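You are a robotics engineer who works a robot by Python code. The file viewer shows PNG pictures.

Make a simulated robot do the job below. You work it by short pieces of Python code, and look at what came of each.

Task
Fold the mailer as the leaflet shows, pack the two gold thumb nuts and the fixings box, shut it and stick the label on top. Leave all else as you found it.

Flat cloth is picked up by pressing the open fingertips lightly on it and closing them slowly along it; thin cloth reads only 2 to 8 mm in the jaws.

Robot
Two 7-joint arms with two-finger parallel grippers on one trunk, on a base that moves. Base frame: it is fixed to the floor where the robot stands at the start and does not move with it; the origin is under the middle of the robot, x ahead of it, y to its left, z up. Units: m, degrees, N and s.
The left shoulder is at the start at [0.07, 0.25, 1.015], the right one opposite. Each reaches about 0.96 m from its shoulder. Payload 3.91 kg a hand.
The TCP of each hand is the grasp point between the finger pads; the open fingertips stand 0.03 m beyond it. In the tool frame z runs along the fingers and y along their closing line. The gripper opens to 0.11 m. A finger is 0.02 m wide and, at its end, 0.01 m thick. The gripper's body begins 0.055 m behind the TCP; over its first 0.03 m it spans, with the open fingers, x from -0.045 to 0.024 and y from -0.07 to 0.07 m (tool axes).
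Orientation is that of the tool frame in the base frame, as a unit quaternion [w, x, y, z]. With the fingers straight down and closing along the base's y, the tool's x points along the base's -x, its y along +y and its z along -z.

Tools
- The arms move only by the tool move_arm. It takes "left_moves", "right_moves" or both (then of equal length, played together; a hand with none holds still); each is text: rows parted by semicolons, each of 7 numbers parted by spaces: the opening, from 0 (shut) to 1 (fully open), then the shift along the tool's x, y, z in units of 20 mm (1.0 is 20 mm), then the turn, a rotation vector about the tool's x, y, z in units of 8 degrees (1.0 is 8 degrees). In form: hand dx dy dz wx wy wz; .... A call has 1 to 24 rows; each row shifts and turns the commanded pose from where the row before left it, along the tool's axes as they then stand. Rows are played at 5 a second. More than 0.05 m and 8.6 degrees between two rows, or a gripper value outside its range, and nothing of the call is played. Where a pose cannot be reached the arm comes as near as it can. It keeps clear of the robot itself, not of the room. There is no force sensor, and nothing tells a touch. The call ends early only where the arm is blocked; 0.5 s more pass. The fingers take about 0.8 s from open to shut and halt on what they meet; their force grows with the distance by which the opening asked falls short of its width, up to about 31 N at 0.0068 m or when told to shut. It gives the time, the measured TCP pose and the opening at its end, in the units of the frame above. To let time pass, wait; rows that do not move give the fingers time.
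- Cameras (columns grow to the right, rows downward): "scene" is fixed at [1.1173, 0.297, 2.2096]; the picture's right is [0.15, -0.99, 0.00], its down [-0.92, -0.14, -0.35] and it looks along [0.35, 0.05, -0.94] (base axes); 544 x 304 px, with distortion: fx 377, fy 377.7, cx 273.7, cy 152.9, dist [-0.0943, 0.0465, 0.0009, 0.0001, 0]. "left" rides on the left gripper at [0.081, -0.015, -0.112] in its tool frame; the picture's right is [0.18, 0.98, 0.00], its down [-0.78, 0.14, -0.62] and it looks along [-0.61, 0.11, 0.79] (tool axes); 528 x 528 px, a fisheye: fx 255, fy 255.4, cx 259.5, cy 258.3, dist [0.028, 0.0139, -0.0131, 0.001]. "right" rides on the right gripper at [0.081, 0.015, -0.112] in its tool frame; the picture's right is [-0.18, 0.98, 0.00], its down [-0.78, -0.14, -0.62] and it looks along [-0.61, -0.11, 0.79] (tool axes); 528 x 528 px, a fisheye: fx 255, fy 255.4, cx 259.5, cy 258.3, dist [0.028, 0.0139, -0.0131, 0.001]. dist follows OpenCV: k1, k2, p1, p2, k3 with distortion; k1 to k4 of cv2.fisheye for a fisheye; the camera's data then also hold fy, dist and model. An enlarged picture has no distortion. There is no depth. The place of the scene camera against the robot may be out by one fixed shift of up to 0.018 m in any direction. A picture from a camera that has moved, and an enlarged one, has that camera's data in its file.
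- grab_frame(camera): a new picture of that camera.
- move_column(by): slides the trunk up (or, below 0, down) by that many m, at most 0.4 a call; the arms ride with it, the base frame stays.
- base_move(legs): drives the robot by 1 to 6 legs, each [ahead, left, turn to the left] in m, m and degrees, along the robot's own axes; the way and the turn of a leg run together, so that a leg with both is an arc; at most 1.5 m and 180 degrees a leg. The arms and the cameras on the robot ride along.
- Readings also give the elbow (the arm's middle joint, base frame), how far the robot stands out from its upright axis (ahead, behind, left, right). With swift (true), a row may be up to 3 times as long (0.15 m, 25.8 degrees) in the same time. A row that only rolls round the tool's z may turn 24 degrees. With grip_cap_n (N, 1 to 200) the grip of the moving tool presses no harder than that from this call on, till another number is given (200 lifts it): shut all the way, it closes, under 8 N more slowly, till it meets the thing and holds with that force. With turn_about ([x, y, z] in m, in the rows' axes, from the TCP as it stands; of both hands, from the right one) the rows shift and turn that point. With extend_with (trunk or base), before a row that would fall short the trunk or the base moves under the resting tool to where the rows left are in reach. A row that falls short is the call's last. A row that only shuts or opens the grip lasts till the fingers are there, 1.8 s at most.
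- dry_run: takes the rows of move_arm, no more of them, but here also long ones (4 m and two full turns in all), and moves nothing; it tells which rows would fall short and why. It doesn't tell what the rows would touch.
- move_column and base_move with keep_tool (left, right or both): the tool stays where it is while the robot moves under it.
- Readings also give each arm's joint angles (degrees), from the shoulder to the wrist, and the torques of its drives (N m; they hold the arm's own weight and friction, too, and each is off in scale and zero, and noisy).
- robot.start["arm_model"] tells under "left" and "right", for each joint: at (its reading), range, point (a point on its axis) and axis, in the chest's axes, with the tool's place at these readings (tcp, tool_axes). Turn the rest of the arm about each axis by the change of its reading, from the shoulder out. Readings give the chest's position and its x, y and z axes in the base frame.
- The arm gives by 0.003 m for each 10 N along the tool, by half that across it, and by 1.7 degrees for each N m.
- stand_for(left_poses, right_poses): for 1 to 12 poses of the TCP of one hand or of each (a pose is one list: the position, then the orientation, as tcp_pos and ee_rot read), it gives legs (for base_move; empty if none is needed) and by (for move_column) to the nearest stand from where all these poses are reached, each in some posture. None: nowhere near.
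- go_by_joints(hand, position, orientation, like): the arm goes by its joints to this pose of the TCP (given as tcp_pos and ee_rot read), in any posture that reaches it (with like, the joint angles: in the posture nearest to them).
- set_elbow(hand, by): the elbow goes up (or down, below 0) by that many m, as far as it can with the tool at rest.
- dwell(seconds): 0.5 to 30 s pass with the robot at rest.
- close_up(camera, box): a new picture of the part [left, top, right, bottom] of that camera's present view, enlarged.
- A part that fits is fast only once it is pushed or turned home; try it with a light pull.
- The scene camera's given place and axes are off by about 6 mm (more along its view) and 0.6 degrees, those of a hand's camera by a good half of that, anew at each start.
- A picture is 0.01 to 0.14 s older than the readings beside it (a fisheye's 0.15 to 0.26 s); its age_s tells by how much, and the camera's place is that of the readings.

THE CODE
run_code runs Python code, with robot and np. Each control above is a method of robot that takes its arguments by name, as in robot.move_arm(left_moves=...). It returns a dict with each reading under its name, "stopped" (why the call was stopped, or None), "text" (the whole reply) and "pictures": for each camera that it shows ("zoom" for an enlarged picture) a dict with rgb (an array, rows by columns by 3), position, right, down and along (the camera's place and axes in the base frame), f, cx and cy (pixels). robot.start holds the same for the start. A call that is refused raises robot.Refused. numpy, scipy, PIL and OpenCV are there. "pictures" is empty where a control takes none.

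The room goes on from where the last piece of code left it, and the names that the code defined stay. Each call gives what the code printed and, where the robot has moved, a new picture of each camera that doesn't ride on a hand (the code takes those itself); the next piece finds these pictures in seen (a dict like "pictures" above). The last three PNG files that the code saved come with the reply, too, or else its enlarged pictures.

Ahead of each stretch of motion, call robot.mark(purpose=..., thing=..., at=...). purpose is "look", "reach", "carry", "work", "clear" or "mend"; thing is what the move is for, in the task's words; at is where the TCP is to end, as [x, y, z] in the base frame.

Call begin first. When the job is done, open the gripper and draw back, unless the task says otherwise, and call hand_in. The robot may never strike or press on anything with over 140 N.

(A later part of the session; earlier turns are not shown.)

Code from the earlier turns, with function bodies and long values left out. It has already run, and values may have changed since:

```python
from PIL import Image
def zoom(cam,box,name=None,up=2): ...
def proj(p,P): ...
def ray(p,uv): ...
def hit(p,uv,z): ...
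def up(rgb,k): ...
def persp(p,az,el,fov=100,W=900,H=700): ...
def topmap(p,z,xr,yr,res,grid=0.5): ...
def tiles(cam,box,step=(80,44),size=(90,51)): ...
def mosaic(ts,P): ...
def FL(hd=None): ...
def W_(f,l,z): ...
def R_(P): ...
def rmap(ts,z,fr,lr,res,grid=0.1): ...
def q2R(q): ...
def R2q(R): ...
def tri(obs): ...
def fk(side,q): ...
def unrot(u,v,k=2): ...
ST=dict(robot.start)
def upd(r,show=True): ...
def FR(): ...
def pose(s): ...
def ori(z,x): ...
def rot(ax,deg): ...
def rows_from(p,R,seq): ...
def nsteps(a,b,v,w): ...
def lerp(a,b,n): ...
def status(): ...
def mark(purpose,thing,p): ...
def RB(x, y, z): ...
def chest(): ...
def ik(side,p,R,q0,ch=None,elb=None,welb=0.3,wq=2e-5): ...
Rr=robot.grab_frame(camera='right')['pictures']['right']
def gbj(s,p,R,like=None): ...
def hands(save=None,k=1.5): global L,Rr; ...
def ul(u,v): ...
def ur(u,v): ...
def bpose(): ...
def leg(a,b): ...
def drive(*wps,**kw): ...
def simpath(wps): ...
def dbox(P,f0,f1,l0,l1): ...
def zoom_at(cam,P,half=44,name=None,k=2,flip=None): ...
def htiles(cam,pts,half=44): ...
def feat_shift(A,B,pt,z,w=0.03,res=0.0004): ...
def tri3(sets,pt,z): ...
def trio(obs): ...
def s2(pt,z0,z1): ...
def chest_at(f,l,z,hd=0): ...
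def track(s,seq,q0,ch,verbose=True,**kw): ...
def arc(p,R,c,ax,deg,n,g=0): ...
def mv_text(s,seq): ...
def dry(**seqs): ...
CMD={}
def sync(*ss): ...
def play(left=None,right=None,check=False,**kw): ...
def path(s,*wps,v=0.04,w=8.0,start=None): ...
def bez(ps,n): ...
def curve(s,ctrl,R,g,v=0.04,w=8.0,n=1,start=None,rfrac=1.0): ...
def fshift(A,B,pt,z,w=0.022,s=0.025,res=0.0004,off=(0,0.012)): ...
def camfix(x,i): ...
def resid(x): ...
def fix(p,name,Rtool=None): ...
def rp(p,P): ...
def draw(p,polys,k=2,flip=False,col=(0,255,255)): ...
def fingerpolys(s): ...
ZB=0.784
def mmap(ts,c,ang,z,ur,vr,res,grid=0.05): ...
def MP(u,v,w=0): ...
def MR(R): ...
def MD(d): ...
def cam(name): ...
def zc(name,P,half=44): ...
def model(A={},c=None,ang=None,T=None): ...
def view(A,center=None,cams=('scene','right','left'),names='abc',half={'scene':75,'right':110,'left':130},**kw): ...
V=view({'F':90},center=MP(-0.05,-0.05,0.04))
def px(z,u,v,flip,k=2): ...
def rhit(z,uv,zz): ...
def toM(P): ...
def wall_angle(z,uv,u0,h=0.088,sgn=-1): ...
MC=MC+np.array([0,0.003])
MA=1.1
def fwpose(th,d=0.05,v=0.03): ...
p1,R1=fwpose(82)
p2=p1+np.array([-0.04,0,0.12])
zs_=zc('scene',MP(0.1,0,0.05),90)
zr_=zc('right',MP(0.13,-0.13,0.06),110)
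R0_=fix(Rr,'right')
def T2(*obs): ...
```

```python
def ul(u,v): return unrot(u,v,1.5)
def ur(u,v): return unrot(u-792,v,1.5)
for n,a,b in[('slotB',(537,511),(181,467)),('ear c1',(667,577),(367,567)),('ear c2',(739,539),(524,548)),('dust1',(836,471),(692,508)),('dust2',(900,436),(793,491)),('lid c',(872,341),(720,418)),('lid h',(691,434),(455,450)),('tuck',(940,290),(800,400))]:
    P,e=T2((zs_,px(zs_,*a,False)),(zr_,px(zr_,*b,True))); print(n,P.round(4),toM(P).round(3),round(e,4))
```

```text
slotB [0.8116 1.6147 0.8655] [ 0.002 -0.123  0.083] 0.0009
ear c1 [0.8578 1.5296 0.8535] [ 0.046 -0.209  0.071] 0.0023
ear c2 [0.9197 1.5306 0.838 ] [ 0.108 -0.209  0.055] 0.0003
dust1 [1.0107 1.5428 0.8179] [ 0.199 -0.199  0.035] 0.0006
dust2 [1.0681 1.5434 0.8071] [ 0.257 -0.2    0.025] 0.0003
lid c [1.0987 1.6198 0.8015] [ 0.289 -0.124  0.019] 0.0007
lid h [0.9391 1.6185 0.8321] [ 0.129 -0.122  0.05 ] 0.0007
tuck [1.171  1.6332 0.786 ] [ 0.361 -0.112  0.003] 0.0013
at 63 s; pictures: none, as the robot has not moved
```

```python
def earpose(cB,th,psi=20,s=0.058,v=-0.172,ang=None):
    """cB: back crease point at v=0 ; th: back wall elevation"""
    Rm=rot('z',MA if ang is None else ang); Rw_=Rm@rot('l',-th)
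    ps=np.radians(psi)
    return np.array(cB)+Rw_@np.array([s,v,0]), Rw_@ori([-np.sin(ps),np.cos(ps),0],[1,0,0])
cB=np.array([0.85,1.738,0.885])
for psi in (20,):
  pe,Re=earpose(cB,-12,psi)
  pre=(pe-0.07*Re[:,2],Re,0.4)
  fold=[(*earpose(cB-[0,0,0.07*min(1,(t+12)/72)],t,psi),0) for t in np.linspace(-12,128,15)]
  s0=path('right',pre); print(len(s0))
  o=track('right',s0+[(pe,Re,0)]+fold,ST['right_joint angles'],chest())
  for q7 in(-150,0,150):
    for q5 in(-90,90):
      q,e,pts=ik('right',pe,Re,[20,45,-20,70,q5,-90*np.sign(q5),q7]); print('seed',q5,q7,q.round(0),round(e,3))
```

```text
14
0 [ 12.  42. -14.  85.  84. -75. -81.] e 0.000 elb [0.41 1.23 1.17]
3 [  16.   34.  -12.   69.   94.  -77. -113.] e 0.000 elb [0.44 1.28 1.14]
6 [  28.   25.  -11.   43.  100.  -88. -148.] e 0.000 elb [0.51 1.33 1.14]
9 [  36.   17.   -1.   25.   90. -100. -172.] e 0.049 elb [0.57 1.38 1.16]
12 [  32.   14.    1.   36.   90. -105. -172.] e 0.151 elb [0.55 1.4  1.14]
15 [  30.    9.   -1.   42.   90. -105. -172.] e 0.165 elb [0.54 1.44 1.12]
18 [  24.   16.  -15.   65.   90.  -90. -172.] e 0.244 elb [0.5  1.39 1.11]
21 [  50.   11. -115.    6.    4.   90.  -92.] e 0.046 elb [0.62 1.44 1.2 ]
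24 [  48.   11. -109.    6.    1.   85. -122.] e 0.001 elb [0.61 1.44 1.19]
27 [  47.   30. -100.   44.    0.   59. -155.] e 0.000 elb [0.58 1.32 1.21]
29 [  35.   32.  -78.   48.  -14.   55. -172.] e 0.000 elb [0.53 1.3  1.17]
seed -90 -150 [ 45.   9. -26.   6. -74. 104. -30.] 0.104
seed 90 -150 [  30.    9.   -1.   42.   90. -105. -172.] 0.165
seed -90 0 [ 45.  10. -27.   6. -73. 104. -30.] 0.104
seed 90 0 [  45.    9.  -19.    6.   99. -105.  150.] 0.104
seed -90 150 [ 45.  10. -29.   6. -71. 104. -30.] 0.104
seed 90 150 [  45.    9.  -24.    6.  104. -104.  150.] 0.104
at 63 s; pictures: none, as the robot has not moved
```

```python
def earpose(cB,th,psi=20,s=0.058,v=-0.172,ang=None):
    Rm=rot('z',MA if ang is None else ang); Rw_=Rm@rot('l',-th); ps=np.radians(psi)
    return np.array(cB)+Rw_@np.array([s,v,0]), Rw_@ori([-np.sin(ps),np.cos(ps),0],[-1,0,0])
def fwp(cF,th,d=0.05,v=0.03):
    Rr0=rot(MD([0,1,0]),th); return np.array(cF)+MD([0,v,0])+Rr0@MD([-d,0,0]),Rr0@MR(ori([1,0,0],[0,1,0]))
def clear_cab(pts):
    D=np.concatenate([np.linspace(pts[1],pts[3],12),np.linspace(pts[3],pts[5],12)])
    return np.min(np.sqrt(dbox(D,-.59,.515,1.09,1.40)**2+np.maximum(0,D[:,2]-0.95)**2))
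for (bf,cz,hd) in[(0.33,1.35,0),(0.36,1.33,0),(0.33,1.33,12)]:
    ch=chest_at(bf,1.748,cz,hd); print('stand',bf,cz,hd)
    c0,cR0=chest()
    chs=[(c0+(ch[0]-c0)*t,rot('z',hd*t)) for t in np.linspace(0,1,5)]
    ql=np.array(ST['left_joint angles']);qr=np.array(ST['right_joint angles'])
    for c in chs: ql=ik('left',*CMD['left'][:2],ql,c)[0]; qr=ik('right',*CMD['right'][:2],qr,c)[0]
    cF=np.array([0.66,1.736,0.93]); cB=cF+[0.171,0.003,-0.025]
    pe,Re=earpose(cB,-14); pre=(pe-0.07*Re[:,2],Re,0.4)
    fold=[(*earpose(cB-[0,0,0.08*min(1,(t+14)/72)],t),0) for t in np.linspace(-14,128,15)]
    o=track('right',path('right',pre)+[(pe,Re,0)]+fold,qr,ch,verbose=4); print('cab',min(clear_cab(x[2]) for x in o))
    o=track('left',path('left',(*fwp(cF,65),0),(*fwp(cF-[0,0,0.105],58),0),(*fwp([0.72,1.736,0.783],130),0)),ql,ch,verbose=4)
```

```text
stand 0.33 1.35 0
0 [  5.  54.  -7. 106.  90. -83. -54.] e 0.000 elb [0.44 1.18 1.11]
4 [ 19.  43. -18.  87.  98. -97. -40.] e 0.000 elb [0.52 1.23 1.08]
8 [  28.   32.  -23.   62.  105. -107.  -29.] e 0.000 elb [0.58 1.29 1.06]
12 [  40.   21.  -31.   27.  116. -115.  -22.] e 0.000 elb [0.66 1.36 1.07]
16 [ 47.  28. -81.  41. 161. -95. -32.] e 0.000 elb [0.67 1.33 1.11]
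20 [ 45.  36. -77.  57. 149. -78. -64.] e 0.000 elb [0.64 1.28 1.12]
24 [ 36.  45. -70.  77. 140. -58. -96.] e 0.000 elb [0.58 1.23 1.12]
28 [  19.   49.  -56.   90.  138.  -43. -136.] e 0.000 elb [0.5 1.2 1.1]
29 [  14.   48.  -51.   90.  138.  -42. -148.] e 0.000 elb [0.48 1.21 1.08]
cab 0.09972536320904322
0 [ -11.   -8.  -40.  127.  -23. -111.  -62.] e 0.000 elb [0.34 1.93 0.96]
4 [-19.   4. -48. 125. -32. -87. -48.] e 0.000 elb [0.28 2.01 0.97]
8 [ -10.   -2.  -37.  113.  -13. -100.  -56.] e 0.000 elb [0.35 1.97 0.95]
12 [   2.  -23.  -10.   88.  -17. -115.  -78.] e 0.021 elb [0.43 1.84 0.98]
14 [  16.  -23.   -1.   62.  -13. -115.  -76.] e 0.059 elb [0.52 1.84 1.  ]
stand 0.36 1.33 0
0 [ -2.  56.  -1. 112.  92. -82. -52.] e 0.000 elb [0.44 1.17 1.11]
4 [ 14.  47. -15.  94. 100. -96. -37.] e 0.000 elb [0.52 1.21 1.06]
8 [  23.   36.  -22.   72.  109. -105.  -24.] e 0.000 elb [0.58 1.27 1.04]
12 [  30.   25.  -24.   47.  117. -112.  -12.] e 0.000 elb [0.63 1.34 1.02]
16 [  25.   21.  -23.   55.  116. -105.  -12.] e 0.000 elb [0.61 1.36 1.  ]
20 [ 20.  24. -21.  69. 106. -96. -45.] e 0.000 elb [0.58 1.34 0.99]
24 [  8.  26. -15.  86.  98. -84. -77.] e 0.000 elb [0.5  1.32 0.98]
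28 [  -6.   24.   -7.   97.   95.  -72. -116.] e 0.000 elb [0.41 1.34 0.96]
29 [  -9.   23.   -5.   98.   96.  -71. -128.] e 0.000 elb [0.4  1.35 0.96]
cab 0.000515156858888588
0 [ -18.  -13.  -40.  132.  -31. -111.  -69.] e 0.000 elb [0.33 1.9  0.96]
4 [-26.   1. -48. 129. -38. -86. -53.] e 0.000 elb [0.27 1.99 0.97]
8 [ -16.   -6.  -36.  118.  -19. -101.  -61.] e 0.000 elb [0.34 1.94 0.95]
12 [  -4.  -23.  -13.   96.  -19. -115.  -78.] e 0.036 elb [0.42 1.84 0.96]
14 [   8.  -23.   -5.   74.  -13. -115.  -75.] e 0.082 elb [0.5  1.84 0.97]
stand 0.33 1.33 12
0 [-25.  53.  26. 113.  94. -83. -55.] e 0.000 elb [0.44 1.18 1.11]
4 [ -4.  53.   4.  96. 104. -93. -40.] e 0.000 elb [0.52 1.21 1.09]
8 [  10.   44.   -8.   75.  112. -103.  -25.] e 0.000 elb [0.58 1.26 1.05]
12 [  21.   34.  -13.   51.  120. -111.  -12.] e 0.000 elb [0.63 1.33 1.02]
16 [  17.   29.  -12.   60.  120. -104.  -12.] e 0.000 elb [0.61 1.36 1.  ]
20 [ 11.  30.  -8.  72. 109. -96. -45.] e 0.000 elb [0.58 1.34 0.99]
24 [ -2.  30.  -0.  88. 101. -83. -78.] e 0.000 elb [0.5  1.32 0.98]
28 [ -15.   23.    8.   99.   97.  -73. -117.] e 0.000 elb [0.41 1.34 0.97]
29 [ -17.   21.   10.   99.   98.  -72. -129.] e 0.000 elb [0.4  1.36 0.97]
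cab 0.0051555697152601
0 [  29.    9.  -73.  122.   20. -115.  -19.] e 0.000 elb [0.53 2.09 0.98]
4 [  26.   14.  -89.  123.   -2. -103.  -11.] e 0.000 elb [0.5  2.12 0.98]
8 [ 28.  12. -78. 109.  23. -99. -19.] e 0.000 elb [0.52 2.11 0.98]
12 [  32.    3.  -66.   82.   50. -108.  -34.] e 0.000 elb [0.56 2.05 1.  ]
14 [  36.   -4.  -62.   61.   59. -113.  -42.] e 0.000 elb [0.6  2.01 1.02]
at 63 s; pictures: none, as the robot has not moved
```

```python
mark('reach','mailer back ear (stand nearer)',CMD['left'][0])
r=drive((0.335,1.748,2),keep_tool='both')
r=upd(robot.move_column(by=-0.11,keep_tool='both')); print(r['text']); status()
print(CMD['left'][0],CMD['right'][0])
```

```text
[[0.087, -0.002, 1.4]]
time: 67.5
left_tcp_pos: [1.7397, 0.7434, 0.9531]
left_ee_rot: [0.061, 0.922, 0.382, 0.025]
left_grip_width: 0.0025
left_joint angles: [-2.7, -1.6, -43.3, 122.4, -8.9, -115.2, -52.4]
left_joint torques: [5.58, -6.43, 0.53, 7.88, -0.28, 0.14, 0.45]
left_elbow: [1.6958, 1.0883, 0.9689]
left hand out of reach, approached as far as the arm can: row 1
right_tcp_pos: [1.552, 0.3801, 1.02]
right_ee_rot: [0.313, -0.244, 0.914, 0.084]
right_grip_width: 0.1101
right_joint angles: [-8.3, 57.2, 2.0, 111.6, 89.2, -74.7, -59.7]
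right_joint torques: [7.6, 24.83, 11.62, 2.5, 0.98, 0.08, -0.17]
right_elbow: [1.1286, 0.5062, 1.1477]
trunk travel left (down, up): [-0.801, 0.139]
robot x, y, heading: [1.4911, 0.9725, -43.8]
stands out: [0.522, 0.29, 0.317, 0.671]
chest position: [1.4924, 0.9678, 1.3653]
chest axes: [[0.7221, -0.6918, -0.0021], [0.6918, 0.7221, 0.0015], [0.0005, -0.0025, 1.0]]
t 67.5 base [0.336 1.748] hd 2.2 chest z 1.3653 out [0.522, 0.29, 0.317, 0.671]
left p [0.6737 1.7678 0.9531] z [ 0.132  0.002 -0.991] x [-0.018  1.    -0.001] w 0.0025 elb [0.395 1.976 0.969] q [-2.7, -1.6, -43.3, 122.4, -8.9, -115.2, -52.4]
right p [0.8047 1.3805 1.02  ] z [ 0.149  0.595 -0.79 ] x [-0.193 -0.766 -0.613] w 0.1101 elb [0.42  1.163 1.148] q [-8.3, 57.2, 2.0, 111.6, 89.2, -74.7, -59.7]
[0.67368264 1.7662003  0.9530134 ] [0.8  1.38 1.02]
at 67 s; pictures: scene
```

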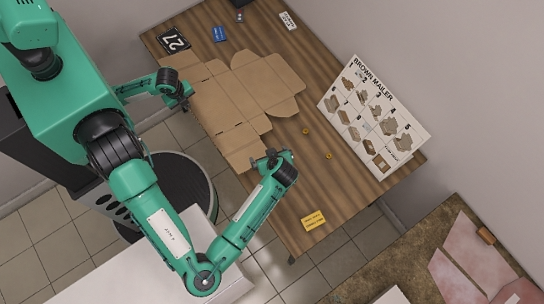

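```python
r=upd(robot.set_elbow(hand='left',by=0.025)); status(); sync()
```

```text
t 67.9 base [0.336 1.748] hd 2.2 chest z 1.3658 out [0.521, 0.29, 0.316, 0.671]
left p [0.6739 1.7657 0.9536] z [ 0.132  0.002 -0.991] x [-0.018  1.    -0.001] w 0.0025 elb [0.393 1.976 0.966] q [-2.7, -1.6, -43.4, 122.4, -9.0, -115.2, -52.3]
right p [0.8049 1.3798 1.0206] z [ 0.149  0.595 -0.79 ] x [-0.193 -0.766 -0.613] w 0.1101 elb [0.42  1.165 1.151] q [-8.3, 57.2, 2.1, 111.5, 89.2, -74.7, -59.8]
at 68 s; pictures: scene
```

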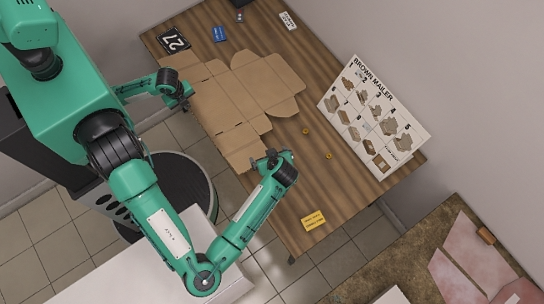

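```python
print(r['text'][-700:])
pL,RL=pose('left'); cF0=pL+RL[:,2]*0.05-MD([0,0.03,0]); print('front crease',cF0)
cF=np.array([0.675,cF0[1],0.925])
sl=path('left',(*fwp(cF,62),0),v=0.02,w=4)
cB=cF+[0.171,0.003,-0.025]
pe,Re=earpose(cB,-14); p0_,R0p=earpose(cB,-14,psi=3)
pre=(pe-0.085*R0p[:,2],R0p,0.45)
sr=curve('right',[pre[0]+[0,-0.04,0.06],pre[0]],R0p,0.45)
print(len(sl),len(sr))
o=track('right',sr+lerp(pre,(pe,Re,.45),3),ST['right_joint angles'],chest()); o=track('left',sl,ST['left_joint angles'],chest())
dry(left=sl+[sl[-1]]*(len(sr)+3-len(sl)),right=sr+lerp(pre,(pe,Re,.45),3))
```

```text
left_joint torques: [5.26, -5.86, 0.56, 8.38, -0.1, 0.26, 0.36]
left_elbow: [1.6949, 1.09, 0.9665]
left hand out of reach, approached as far as the arm can: row 1
right_tcp_pos: [1.5517, 0.3795, 1.0206]
right_ee_rot: [0.313, -0.244, 0.914, 0.084]
right_grip_width: 0.1101
right_joint angles: [-8.3, 57.2, 2.1, 111.5, 89.2, -74.7, -59.8]
right_joint torques: [8.82, 24.71, 10.89, 2.96, 0.8, 0.12, -0.12]
right_elbow: [1.1296, 0.5072, 1.1506]
trunk travel left (down, up): [-0.801, 0.139]
robot x, y, heading: [1.4911, 0.9725, -43.8]
stands out: [0.521, 0.29, 0.316, 0.671]
chest position: [1.4907, 0.9669, 1.3658]
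chest axes: [[0.7221, -0.6917, -0.0018], [0.6917, 0.7221, 0.0018], [0.0, -0.0026, 1.0]]
front crease [0.6810706  1.73582224 0.90403445]
6 14
0 [ -2.  55.  -3. 107.  91. -79. -55.] e 0.000 elb [0.44 1.17 1.13]
3 [ 10.  48. -11.  93.  98. -88. -44.] e 0.000 elb [0.49 1.2  1.1 ]
6 [ 17.  41. -15.  77. 104. -94. -33.] e 0.000 elb [0.54 1.24 1.08]
9 [ 22.  34. -17.  62. 110. -98. -23.] e 0.000 elb [0.57 1.29 1.06]
12 [ 25.  27. -17.  47. 116. -99. -13.] e 0.000 elb [0.59 1.33 1.05]
15 [  31.   20.  -21.   36.  116. -107.  -12.] e 0.000 elb [0.63 1.38 1.05]
16 [  34.   16.  -24.   31.  114. -110.  -14.] e 0.000 elb [0.65 1.4  1.06]
0 [  -3.   -0.  -45.  124.  -11. -113.  -52.] e 0.000 elb [0.39 1.98 0.97]
3 [  -6.    4.  -51.  128.  -19. -106.  -48.] e 0.000 elb [0.37 2.01 0.97]
5 [  -7.    6.  -55.  129.  -25. -101.  -45.] e 0.000 elb [0.36 2.02 0.97]
every row is in reach
at 68 s; pictures: scene
```

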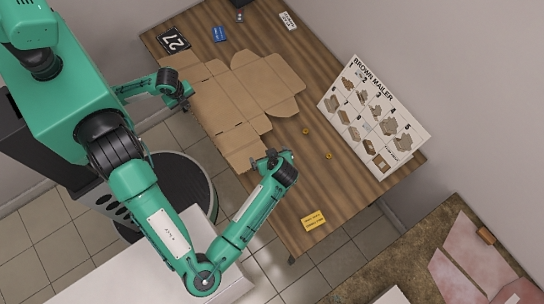

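```python
mark('reach','mailer back ear',pe)
play(left=sl,right=sr)
zs_=zc('scene',MP(0.08,-0.05,0.1),90); zr_=zc('right',pe,130)
Image.fromarray(draw(zs_,[[pe]],2)).save('a.png');Image.fromarray(draw(zr_,[[pe]],2,True)).save('b.png')
hands('h.png')
```

```text
left at [0.6519 1.7664 0.9681] err mm [ 1.  1. -1.] deg [-0.4 -0.3 -0.1] w 0.0025 elb [0.35 2.03 0.97] q [-8, 6, -55, 130, -26, -101, -45]
  right at [0.9097 1.4834 0.8856] err mm [-1.8  0.3  0.7] deg [ 0.2 -0.1  0.4] w 0.0491 elb [0.59 1.34 1.04] q [24, 26, -17, 45, 120, -99, -9]
at 72 s; pictures: scene, a.png, b.png, h.png
```

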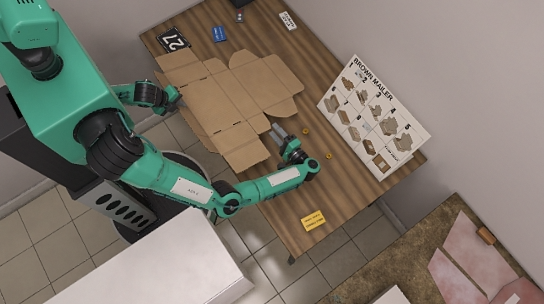

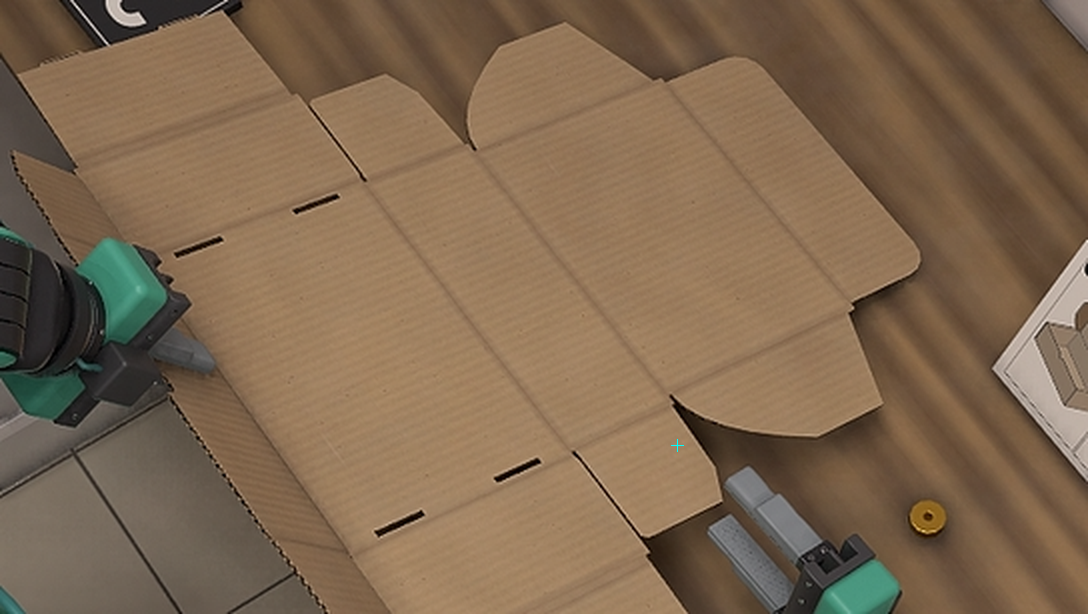

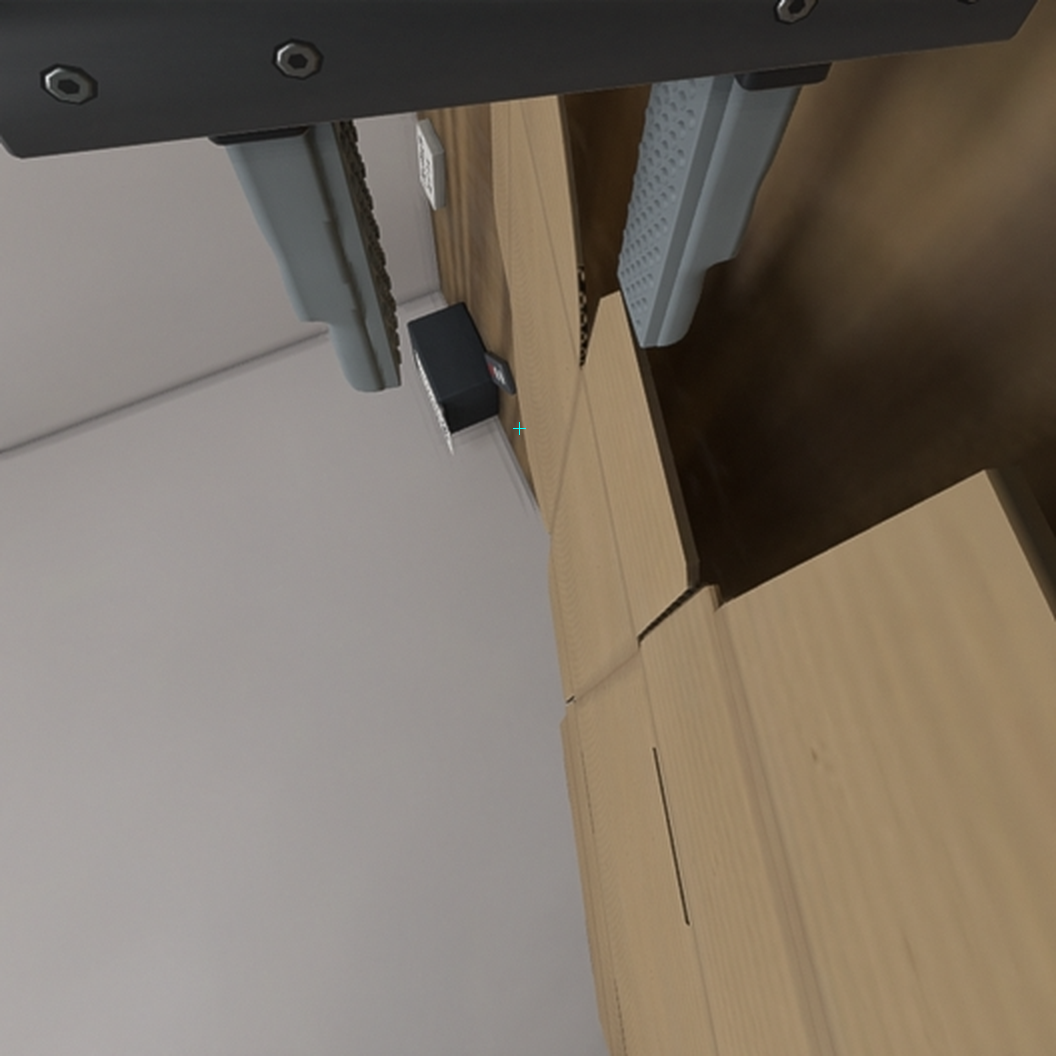

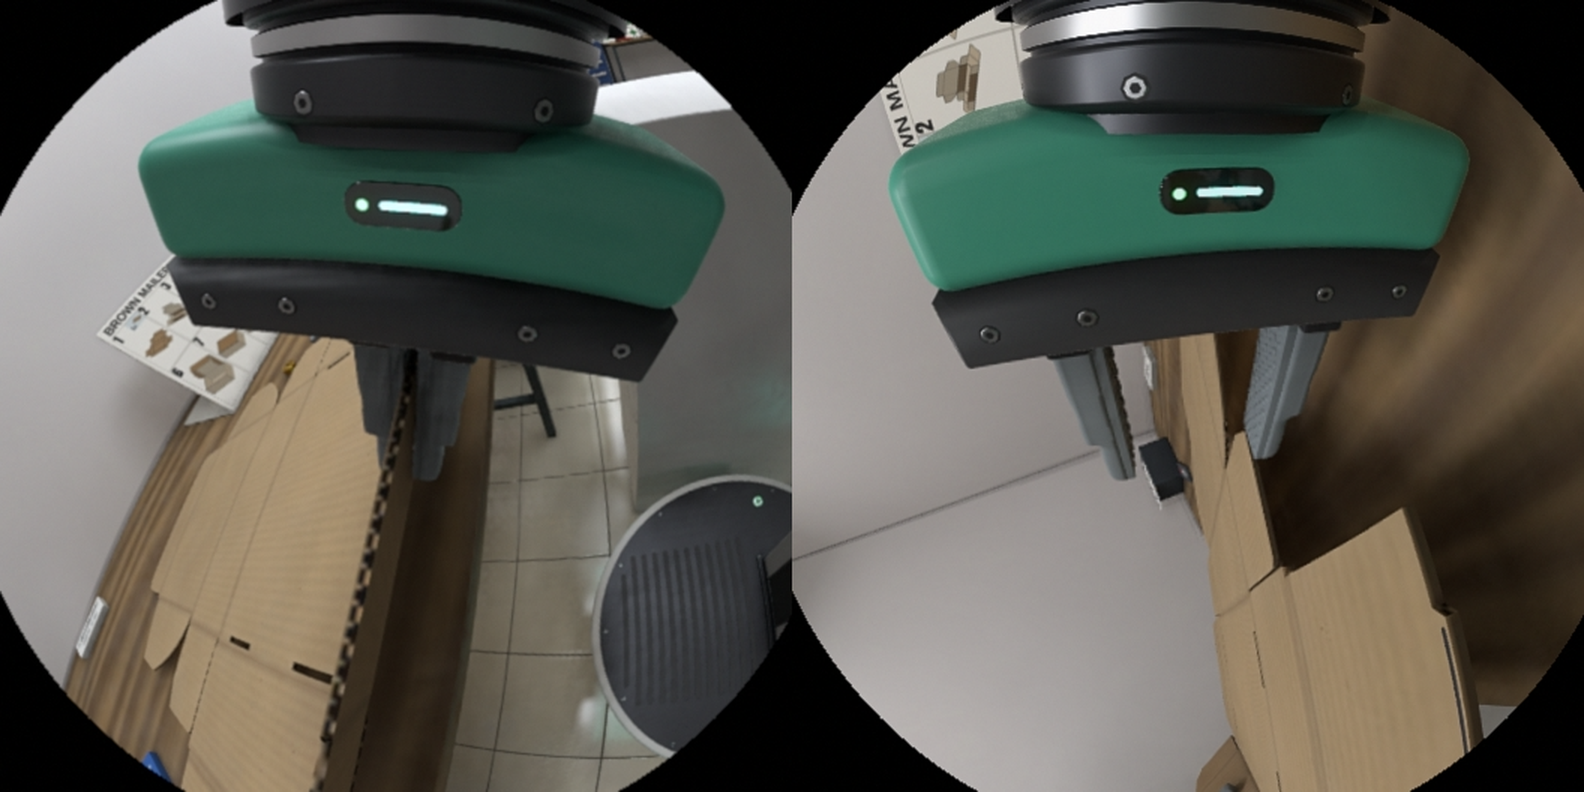

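```python
PT={}
for n,a,b in[('slotB',(517,470),(669,830)),('crease',(573,451),(639,641)),('ear c1',(644,539),(689,589)),('ear c2',(722,500),(619,292)),('lid h',(671,396),(580,366)),('creaseL',(365,180),(571,700)),('spine',(649,552),(708,586))]:
    P,e=T2((zs_,px(zs_,*a,False)),(zr_,px(zr_,*b,True))); PT[n]=P; print(n,P.round(4),round(e,4))
pL,RL=pose('left'); cF0=pL+RL[:,2]*0.05-MD([0,0.03,0]); print('front crease',cF0)
d=PT['lid h']-PT['crease']; print('wall slope',np.degrees(np.arctan2(d[2],d[0])))
d=PT['ear c2']-PT['ear c1']; print('ear slope',np.degrees(np.arctan2(d[2],d[0])))
```

```text
slotB [0.8073 1.6129 0.8869] 0.0
crease [0.8483 1.6094 0.8735] 0.0002
ear c1 [0.8507 1.5277 0.8757] 0.0005
ear c2 [0.9149 1.5293 0.8559] 0.0001
lid h [0.9328 1.6171 0.8487] 0.0
creaseL [0.8438 1.8701 0.8743] 0.0001
spine [0.8488 1.5185 0.8746] 0.0001
front crease [0.67615864 1.7364802  0.92405796]
wall slope -16.35742110229388
ear slope -17.13733065618774
at 72 s; pictures: none, as the robot has not moved
```

```python
MA=1.0
def state(cB,beta,theta,alpha):
    cF=np.array(cB)+rot('z',MA)@rot('l',-beta)@np.array([-0.173,0,0])
    return fwp(cF+[0,0,0.001],alpha-beta),earpose(cB,beta+theta)
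cB0=np.array([0.8375,1.7387,0.903])
(pl1,Rl1),(pe,Re)=state(cB0,-20.9,0,46)
print(pl1,CMD['left'][0],pe)
p0_,R0p=earpose(cB0,-20.9,psi=5); pre=(pe-0.083*R0p[:,2],R0p,0.45)
sl=path('left',(pl1,Rl1,0,3)); sr=path('right',(*pre,3),(pe,Re,0.4,3))
def foldseq(th0,th1,n):
    Ls,Rs=[],[]
    for th in np.linspace(th0,th1,n+1)[1:]:
        t=min(1,th/90); cB=cB0+(np.array([0.85,1.7387,0.825])-cB0)*t; beta=-20.9*(1-min(1,th/80))
        a,b=state(cB,beta,th,46+4*t); Ls.append((*a,0));Rs.append((*b,0))
    return Ls,Rs
Ls,Rs=foldseq(0,130,22)
o=track('right',sr+Rs,ST['right_joint angles'],chest()); print('cab',[round(clear_cab(x[2]),2) for x in o])
o=track('left',sl+Ls,ST['left_joint angles'],chest(),verbose=6)
```

```text
[0.6557698  1.76553246 1.01170675] [0.65095482 1.76536607 0.96914738] [0.89467742 1.56767184 0.8823092 ]
0 [  25.   25.  -17.   43.  120. -100.   -7.] e 0.000 elb [0.59 1.34 1.04]
3 [  27.   23.  -20.   40.  119. -104.   -5.] e 0.000 elb [0.61 1.36 1.04]
6 [  32.   18.  -24.   35.  116. -109.  -14.] e 0.000 elb [0.64 1.39 1.05]
9 [  30.   20.  -24.   44.  111. -105.  -30.] e 0.000 elb [0.63 1.38 1.05]
12 [ 26.  23. -22.  56. 107. -99. -46.] e 0.000 elb [0.6  1.36 1.04]
15 [ 20.  25. -20.  67. 103. -91. -62.] e 0.000 elb [0.57 1.34 1.03]
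18 [ 13.  26. -16.  76.  99. -84. -80.] e 0.000 elb [0.52 1.33 1.02]
21 [  7.  26. -13.  82.  97. -78. -97.] e 0.000 elb [0.48 1.33 1.01]
24 [   1.   24.   -9.   86.   97.  -73. -115.] e 0.000 elb [0.45 1.34 1.  ]
27 [  -4.   22.   -6.   88.   98.  -70. -135.] e 0.000 elb [0.42 1.35 0.99]
cab [np.float64(0.12), np.float64(0.12), np.float64(0.12), np.float64(0.13), np.float64(0.14), np.float64(0.16), np.float64(0.16), np.float64(0.16), np.float64(0.15), np.float64(0.15), np.float64(0.14), np.float64(0.13), np.float64(0.12), np.float64(0.11), np.float64(0.1), np.float64(0.09), np.float64(0.08), np.float64(0.07), np.float64(0.07), np.float64(0.06), np.float64(0.06), np.float64(0.05), np.float64(0.05), np.float64(0.04), np.float64(0.04), np.float64(0.03), np.float64(0.03), np.float64(0.02)]
0 [  -6.    4.  -54.  131.  -24. -105.  -48.] e 0.000 elb [0.36 2.01 0.97]
6 [  -7.    6.  -55.  130.  -26. -102.  -46.] e 0.000 elb [0.36 2.02 0.97]
12 [-11.  12. -58. 123. -33. -86. -36.] e 0.000 elb [0.33 2.06 0.98]
18 [-11.  14. -60. 116. -37. -77. -29.] e 0.000 elb [0.33 2.08 0.98]
24 [-11.  14. -60. 116. -37. -77. -29.] e 0.000 elb [0.33 2.08 0.98]
at 72 s; pictures: none, as the robot has not moved
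```

```python
mark('reach','mailer back ear',pe)
play(left=sl,right=sr)
zs_=zc('scene',MP(0.08,-0.05,0.1),90); zr_=zc('right',pe,130)
def Tbase(cB,beta,ang=None):
    T=np.eye(4); T[:3,:3]=rot('z',MA if ang is None else ang)@rot('l',-beta); T[:3,3]=np.array(cB)-T[:3,:3]@[0.0865,0,0]; return T
m=list(model({'F':46},T=Tbase(cB0,-20.9)).values())
Image.fromarray(draw(zs_,m,2)).save('a.png');Image.fromarray(draw(zr_,m,2,True)).save('b.png')
```

```text
left at [0.6547 1.7672 1.0126] err mm [-1.   1.6  0.9] deg [ 0.2 -0.1  0.2] w 0.0025 elb [0.37 1.99 0.96] q [-5, 0, -52, 133, -24, -112, -52]
  right at [0.8927 1.5685 0.8824] err mm [-2.   0.8  0.1] deg [-0.3 -0.1  0.3] w 0.044 elb [0.63 1.4  1.04] q [30, 17, -23, 36, 117, -110, -6]
at 74 s; pictures: scene, a.png, b.png
```

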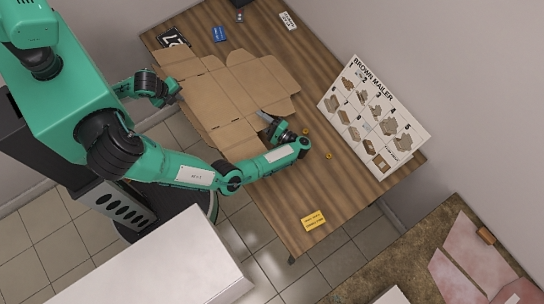

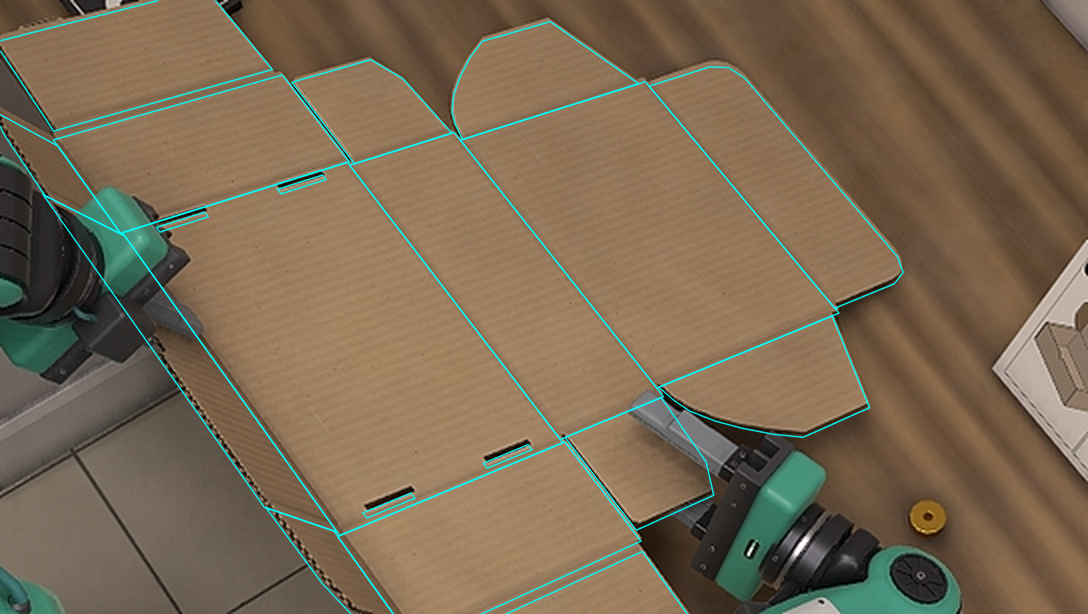

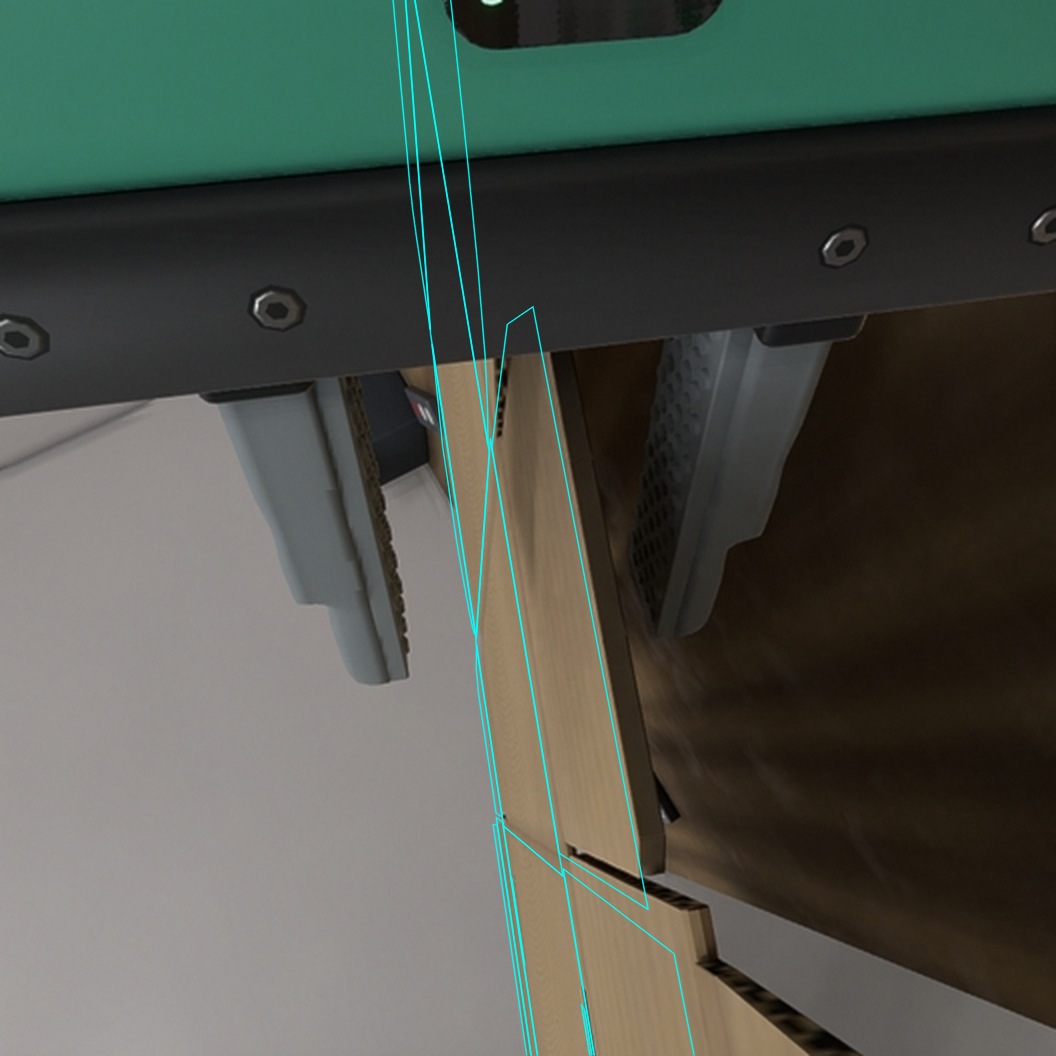

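```python
Ls,Rs=foldseq(0,55,10)
mark('work','mailer back wall',Rs[-1][0])
play(right=[(pe,Re,0.0)])
play(left=Ls,right=Rs)
def chk(theta,extra={}):
    t=min(1,theta/90); cB=cB0+(np.array([0.85,1.7387,0.825])-cB0)*t; beta=-20.9*(1-min(1,theta/80))
    m=list(model({'F':46+4*t,'B':theta,**extra},T=Tbase(cB+[0.002,0.003,0],beta)).values())
    zs_=zc('scene',cB+[0,-0.02,0.07],90); Image.fromarray(draw(zs_,m,2)).save('a.png')
    Image.fromarray(np.hstack([draw(cam(c),m,1.5,True) for c in('left','right')])).save('h.png')
chk(55)
```

```text
right at [0.894  1.57   0.8809] err mm [-0.7  2.3 -1.4] deg [0.  0.1 0.2] w 0.0024 elb [0.64 1.4  1.04] q [31, 17, -23, 35, 117, -110, -7]
  left at [0.6423 1.7662 0.9165] err mm [-1.8  1.  -0.5] deg [ 0.3  0.  -0. ] w 0.0025 elb [0.33 2.06 0.98] q [-12, 11, -58, 124, -33, -87, -38]
  right at [0.8844 1.5676 0.8981] err mm [-2.1  0.2 -0.7] deg [0.  0.7 0.2] w 0.0024 elb [0.57 1.34 1.03] q [21, 25, -21, 66, 105, -93, -58]
at 78 s; pictures: scene, a.png, h.png
```

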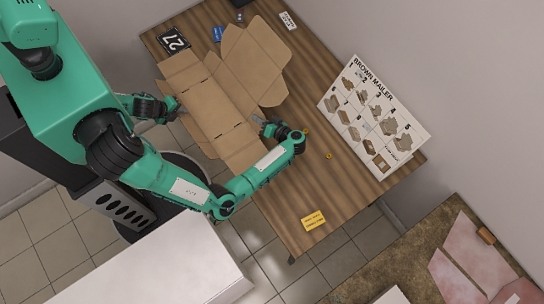

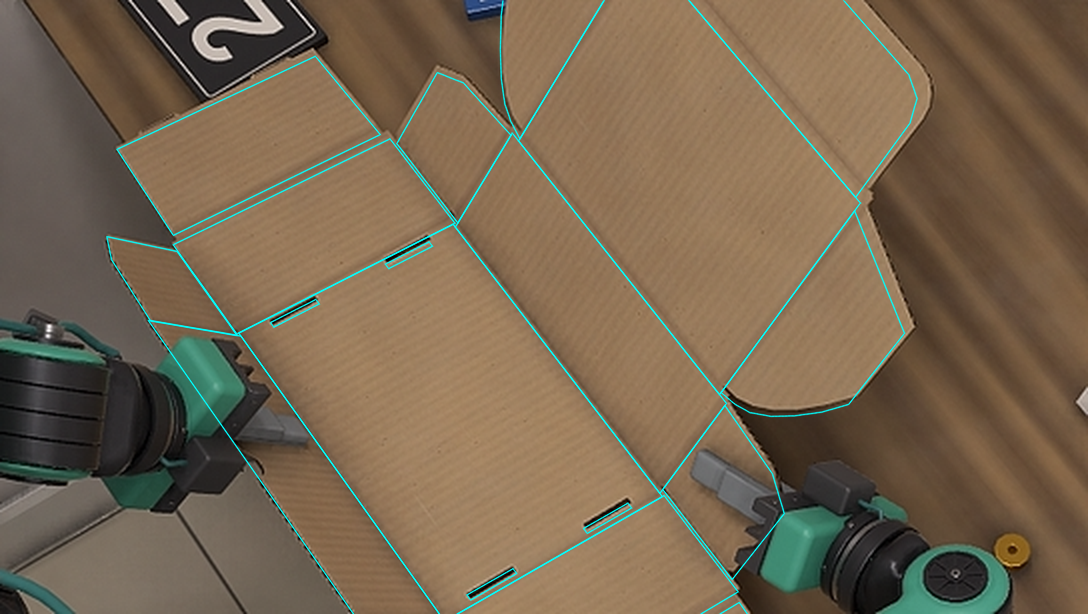

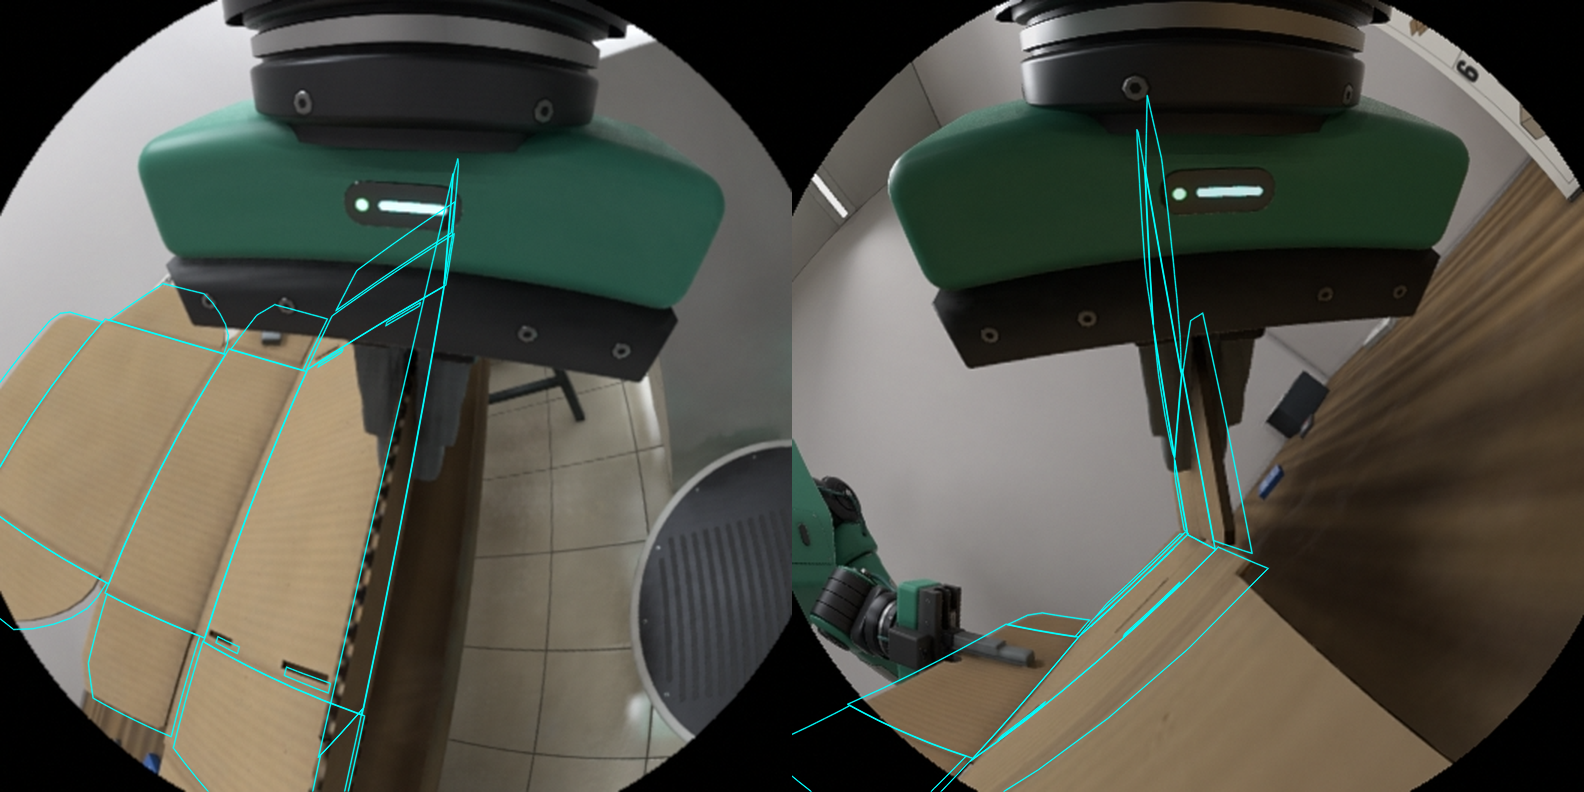

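```python
r=upd(robot.set_elbow(hand='right',by=0.075)); status()
print(CMD['right'][0])
Ls,Rs=foldseq(55,132,13)
o=track('right',Rs,ST['right_joint angles'],chest()); cc=[round(float(clear_cab(x[2])),2) for x in o]; print('cab',cc)
if min(cc)>0.085 and max(x[1] for x in o)<0.002:
    mark('work','mailer back wall',Rs[-1][0]); play(left=Ls,right=Rs); chk(132)
```

```text
t 79.0 base [0.336 1.748] hd 2.2 chest z 1.3649 out [0.635, 0.29, 0.391, 0.573]
left p [0.6424 1.766  0.9165] z [ 0.573  0.012 -0.82 ] x [-0.018  1.     0.002] w 0.0025 elb [0.328 2.056 0.977] q [-11.9, 11.0, -57.5, 123.9, -32.9, -86.8, -38.4]
right p [0.8844 1.5676 0.8981] z [-0.248  0.936 -0.251] x [-0.624 -0.353 -0.698] w 0.0024 elb [0.62  1.269 1.109] q [34.8, 39.3, -59.3, 65.8, 135.8, -75.5, -67.4]
[0.8865905  1.56739734 0.8987518 ]
0 [ 33.  40. -58.  68. 134. -72. -74.] e 0.000 elb [0.61 1.26 1.11]
3 [ 27.  44. -53.  77. 130. -62. -92.] e 0.000 elb [0.57 1.24 1.1 ]
6 [  20.   45.  -48.   82.  128.  -55. -109.] e 0.000 elb [0.54 1.23 1.09]
9 [  12.   45.  -42.   87.  127.  -49. -127.] e 0.000 elb [0.5  1.23 1.08]
12 [   4.   42.  -35.   88.  128.  -48. -149.] e 0.000 elb [0.47 1.24 1.06]
cab [0.18, 0.18, 0.17, 0.16, 0.15, 0.15, 0.14, 0.13, 0.12, 0.11, 0.1, 0.09, 0.08]
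at 79 s; pictures: scene
```

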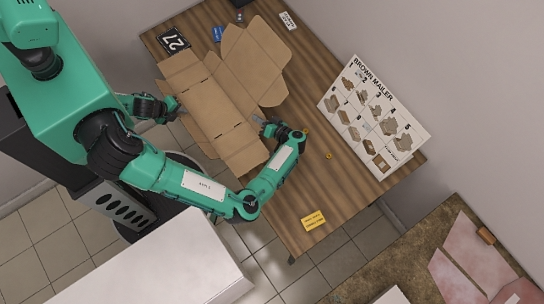

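```python
r=upd(robot.set_elbow(hand='right',by=0.03))
o=track('right',Rs,ST['right_joint angles'],chest()); cc=[round(float(clear_cab(x[2])),2) for x in o]; print('cab',cc)
if min(cc)>0.095 and max(x[1] for x in o)<0.002:
    mark('work','mailer back wall',Rs[-1][0]); play(left=Ls,right=Rs); chk(132)
```

```text
0 [ 40.  43. -71.  68. 144. -68. -79.] e 0.000 elb [0.63 1.25 1.13]
3 [ 34.  47. -67.  77. 140. -57. -97.] e 0.000 elb [0.6  1.23 1.13]
6 [  27.   48.  -61.   82.  138.  -50. -115.] e 0.000 elb [0.56 1.22 1.12]
9 [  19.   49.  -55.   87.  138.  -44. -134.] e 0.000 elb [0.53 1.21 1.11]
12 [  10.   47.  -46.   88.  139.  -43. -155.] e 0.000 elb [0.49 1.22 1.09]
cab [0.22, 0.21, 0.21, 0.2, 0.19, 0.18, 0.17, 0.16, 0.15, 0.14, 0.13, 0.12, 0.11]
  left at [0.6407 1.7656 0.8639] err mm [-3.7  0.5 -0.4] deg [ 0.3  0.4 -0.7] w 0.0025 elb [0.32 2.08 0.98] q [-13, 14, -59, 116, -38, -76, -31]
  right at [0.8136 1.5651 0.8683] err mm [-0.6 -0.9  0.2] deg [ 0.  -0.5 -0.4] w 0.0024 elb [0.48 1.23 1.08] q [7, 45, -41, 88, 134, -44, -153]
at 83 s; pictures: scene, a.png, h.png
```

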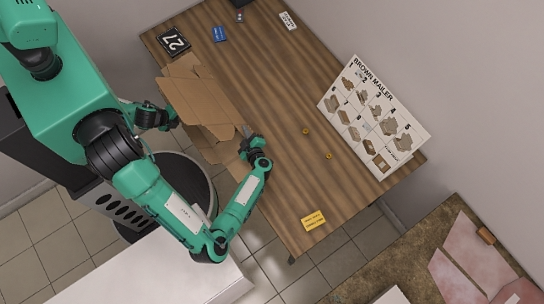

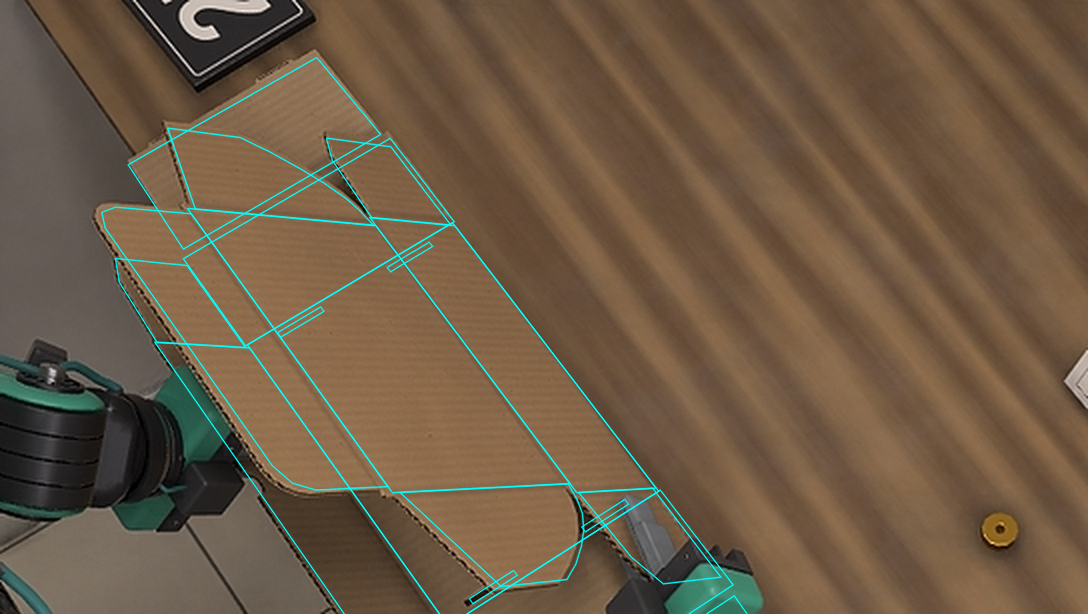

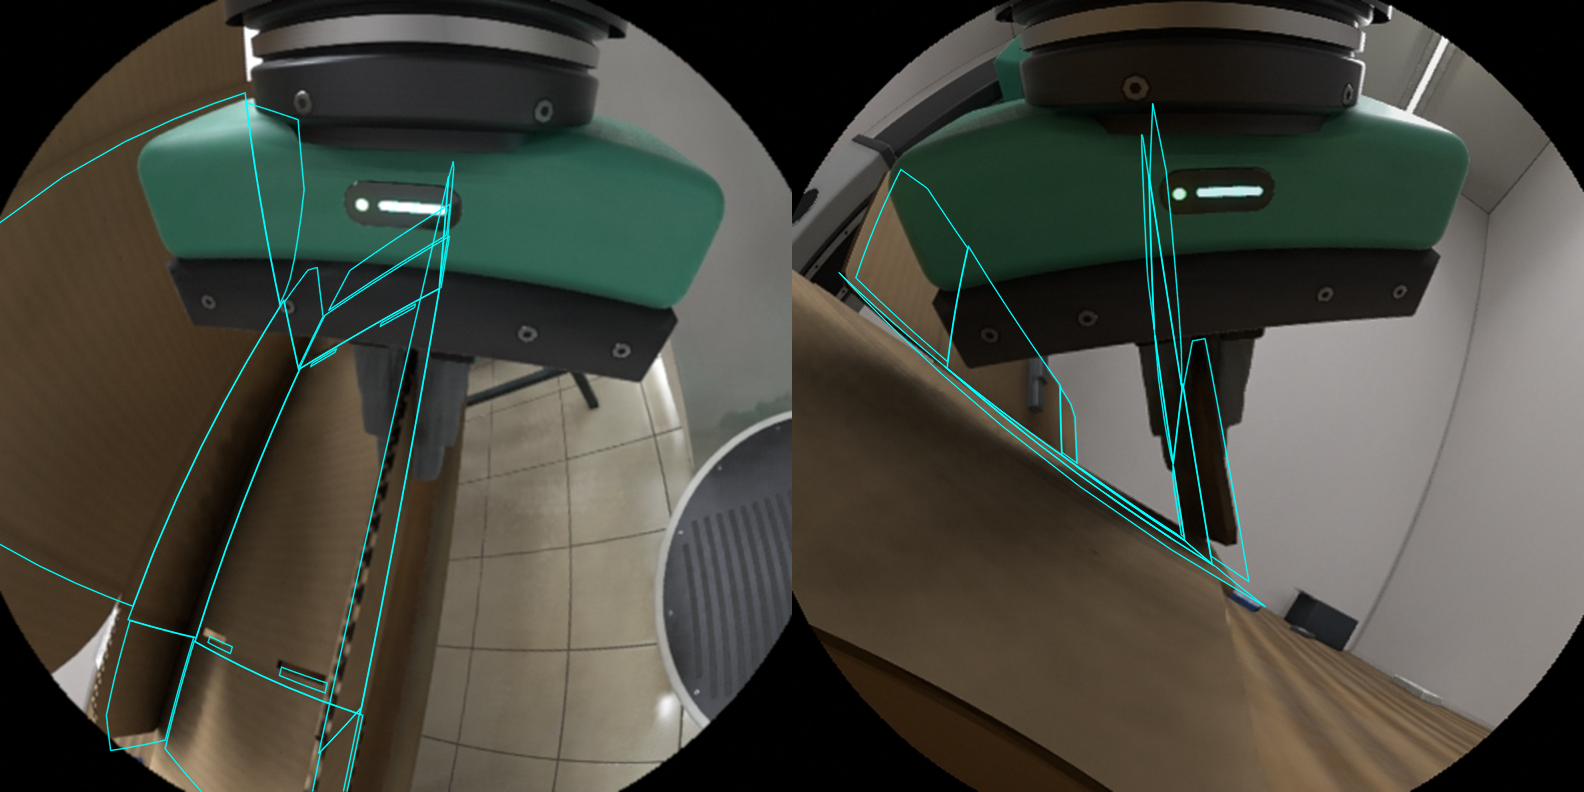

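```python
def stF(cF,beta,theta,alpha):
    cB=np.array(cF)+rot('z',MA)@rot('l',-beta)@np.array([0.173,0,0]); a,b=state(cB,beta,theta,alpha); return (*a,0),(*b,0),cB
def stseq(k0,k1,n):
    out=[stF(k[:3],*k[3:]) for k in np.linspace(k0,k1,n+1)[1:]]; return [o[0] for o in out],[o[1] for o in out]
K0=np.array([0.677,1.7357,0.825,0,132,50]); K1=np.array([0.705,1.7357,0.80,28,79,130]); K2=np.array([0.728,1.7357,0.7835,4.5,88,86])
L1,R1s=stseq(K0,K1,10); L2,R2s=stseq(K1,K2,6)
o=track('right',R1s+R2s,ST['right_joint angles'],chest()); print('cab',[round(float(clear_cab(x[2])),2) for x in o])
o=track('left',L1+L2,ST['left_joint angles'],chest())
dry(left=L1+L2,right=R1s+R2s)
```

```text
0 [   9.   46.  -43.   88.  134.  -45. -148.] e 0.000 elb [0.49 1.22 1.08]
3 [  14.   48.  -46.   90.  133.  -45. -137.] e 0.000 elb [0.51 1.21 1.1 ]
6 [  18.   50.  -49.   91.  133.  -45. -126.] e 0.000 elb [0.52 1.21 1.11]
9 [  22.   52.  -52.   92.  133.  -47. -116.] e 0.000 elb [0.54 1.2  1.13]
12 [  26.   46.  -55.   80.  133.  -53. -113.] e 0.000 elb [0.57 1.23 1.11]
15 [  30.   39.  -57.   66.  134.  -60. -112.] e 0.000 elb [0.6  1.27 1.09]
cab [0.1, 0.11, 0.12, 0.13, 0.14, 0.14, 0.15, 0.16, 0.17, 0.17, 0.17, 0.17, 0.17, 0.16, 0.16, 0.16]
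0 [-11.  12. -56. 116. -31. -80. -35.] e 0.000 elb [0.33 2.06 0.98]
3 [ -6.   7. -50. 114. -14. -92. -43.] e 0.000 elb [0.36 2.03 0.97]
6 [  -1.    2.  -42.  108.   -1. -103.  -49.] e 0.000 elb [0.41 2.   0.97]
9 [   5.   -3.  -36.   97.    8. -113.  -53.] e 0.000 elb [0.45 1.97 0.97]
12 [   3.   -0.  -39.  101.    3. -105.  -51.] e 0.000 elb [0.43 1.99 0.97]
15 [  0.   3. -43. 103.  -3. -95. -49.] e 0.000 elb [0.41 2.   0.97]
every row is in reach
at 83 s; pictures: scene
```

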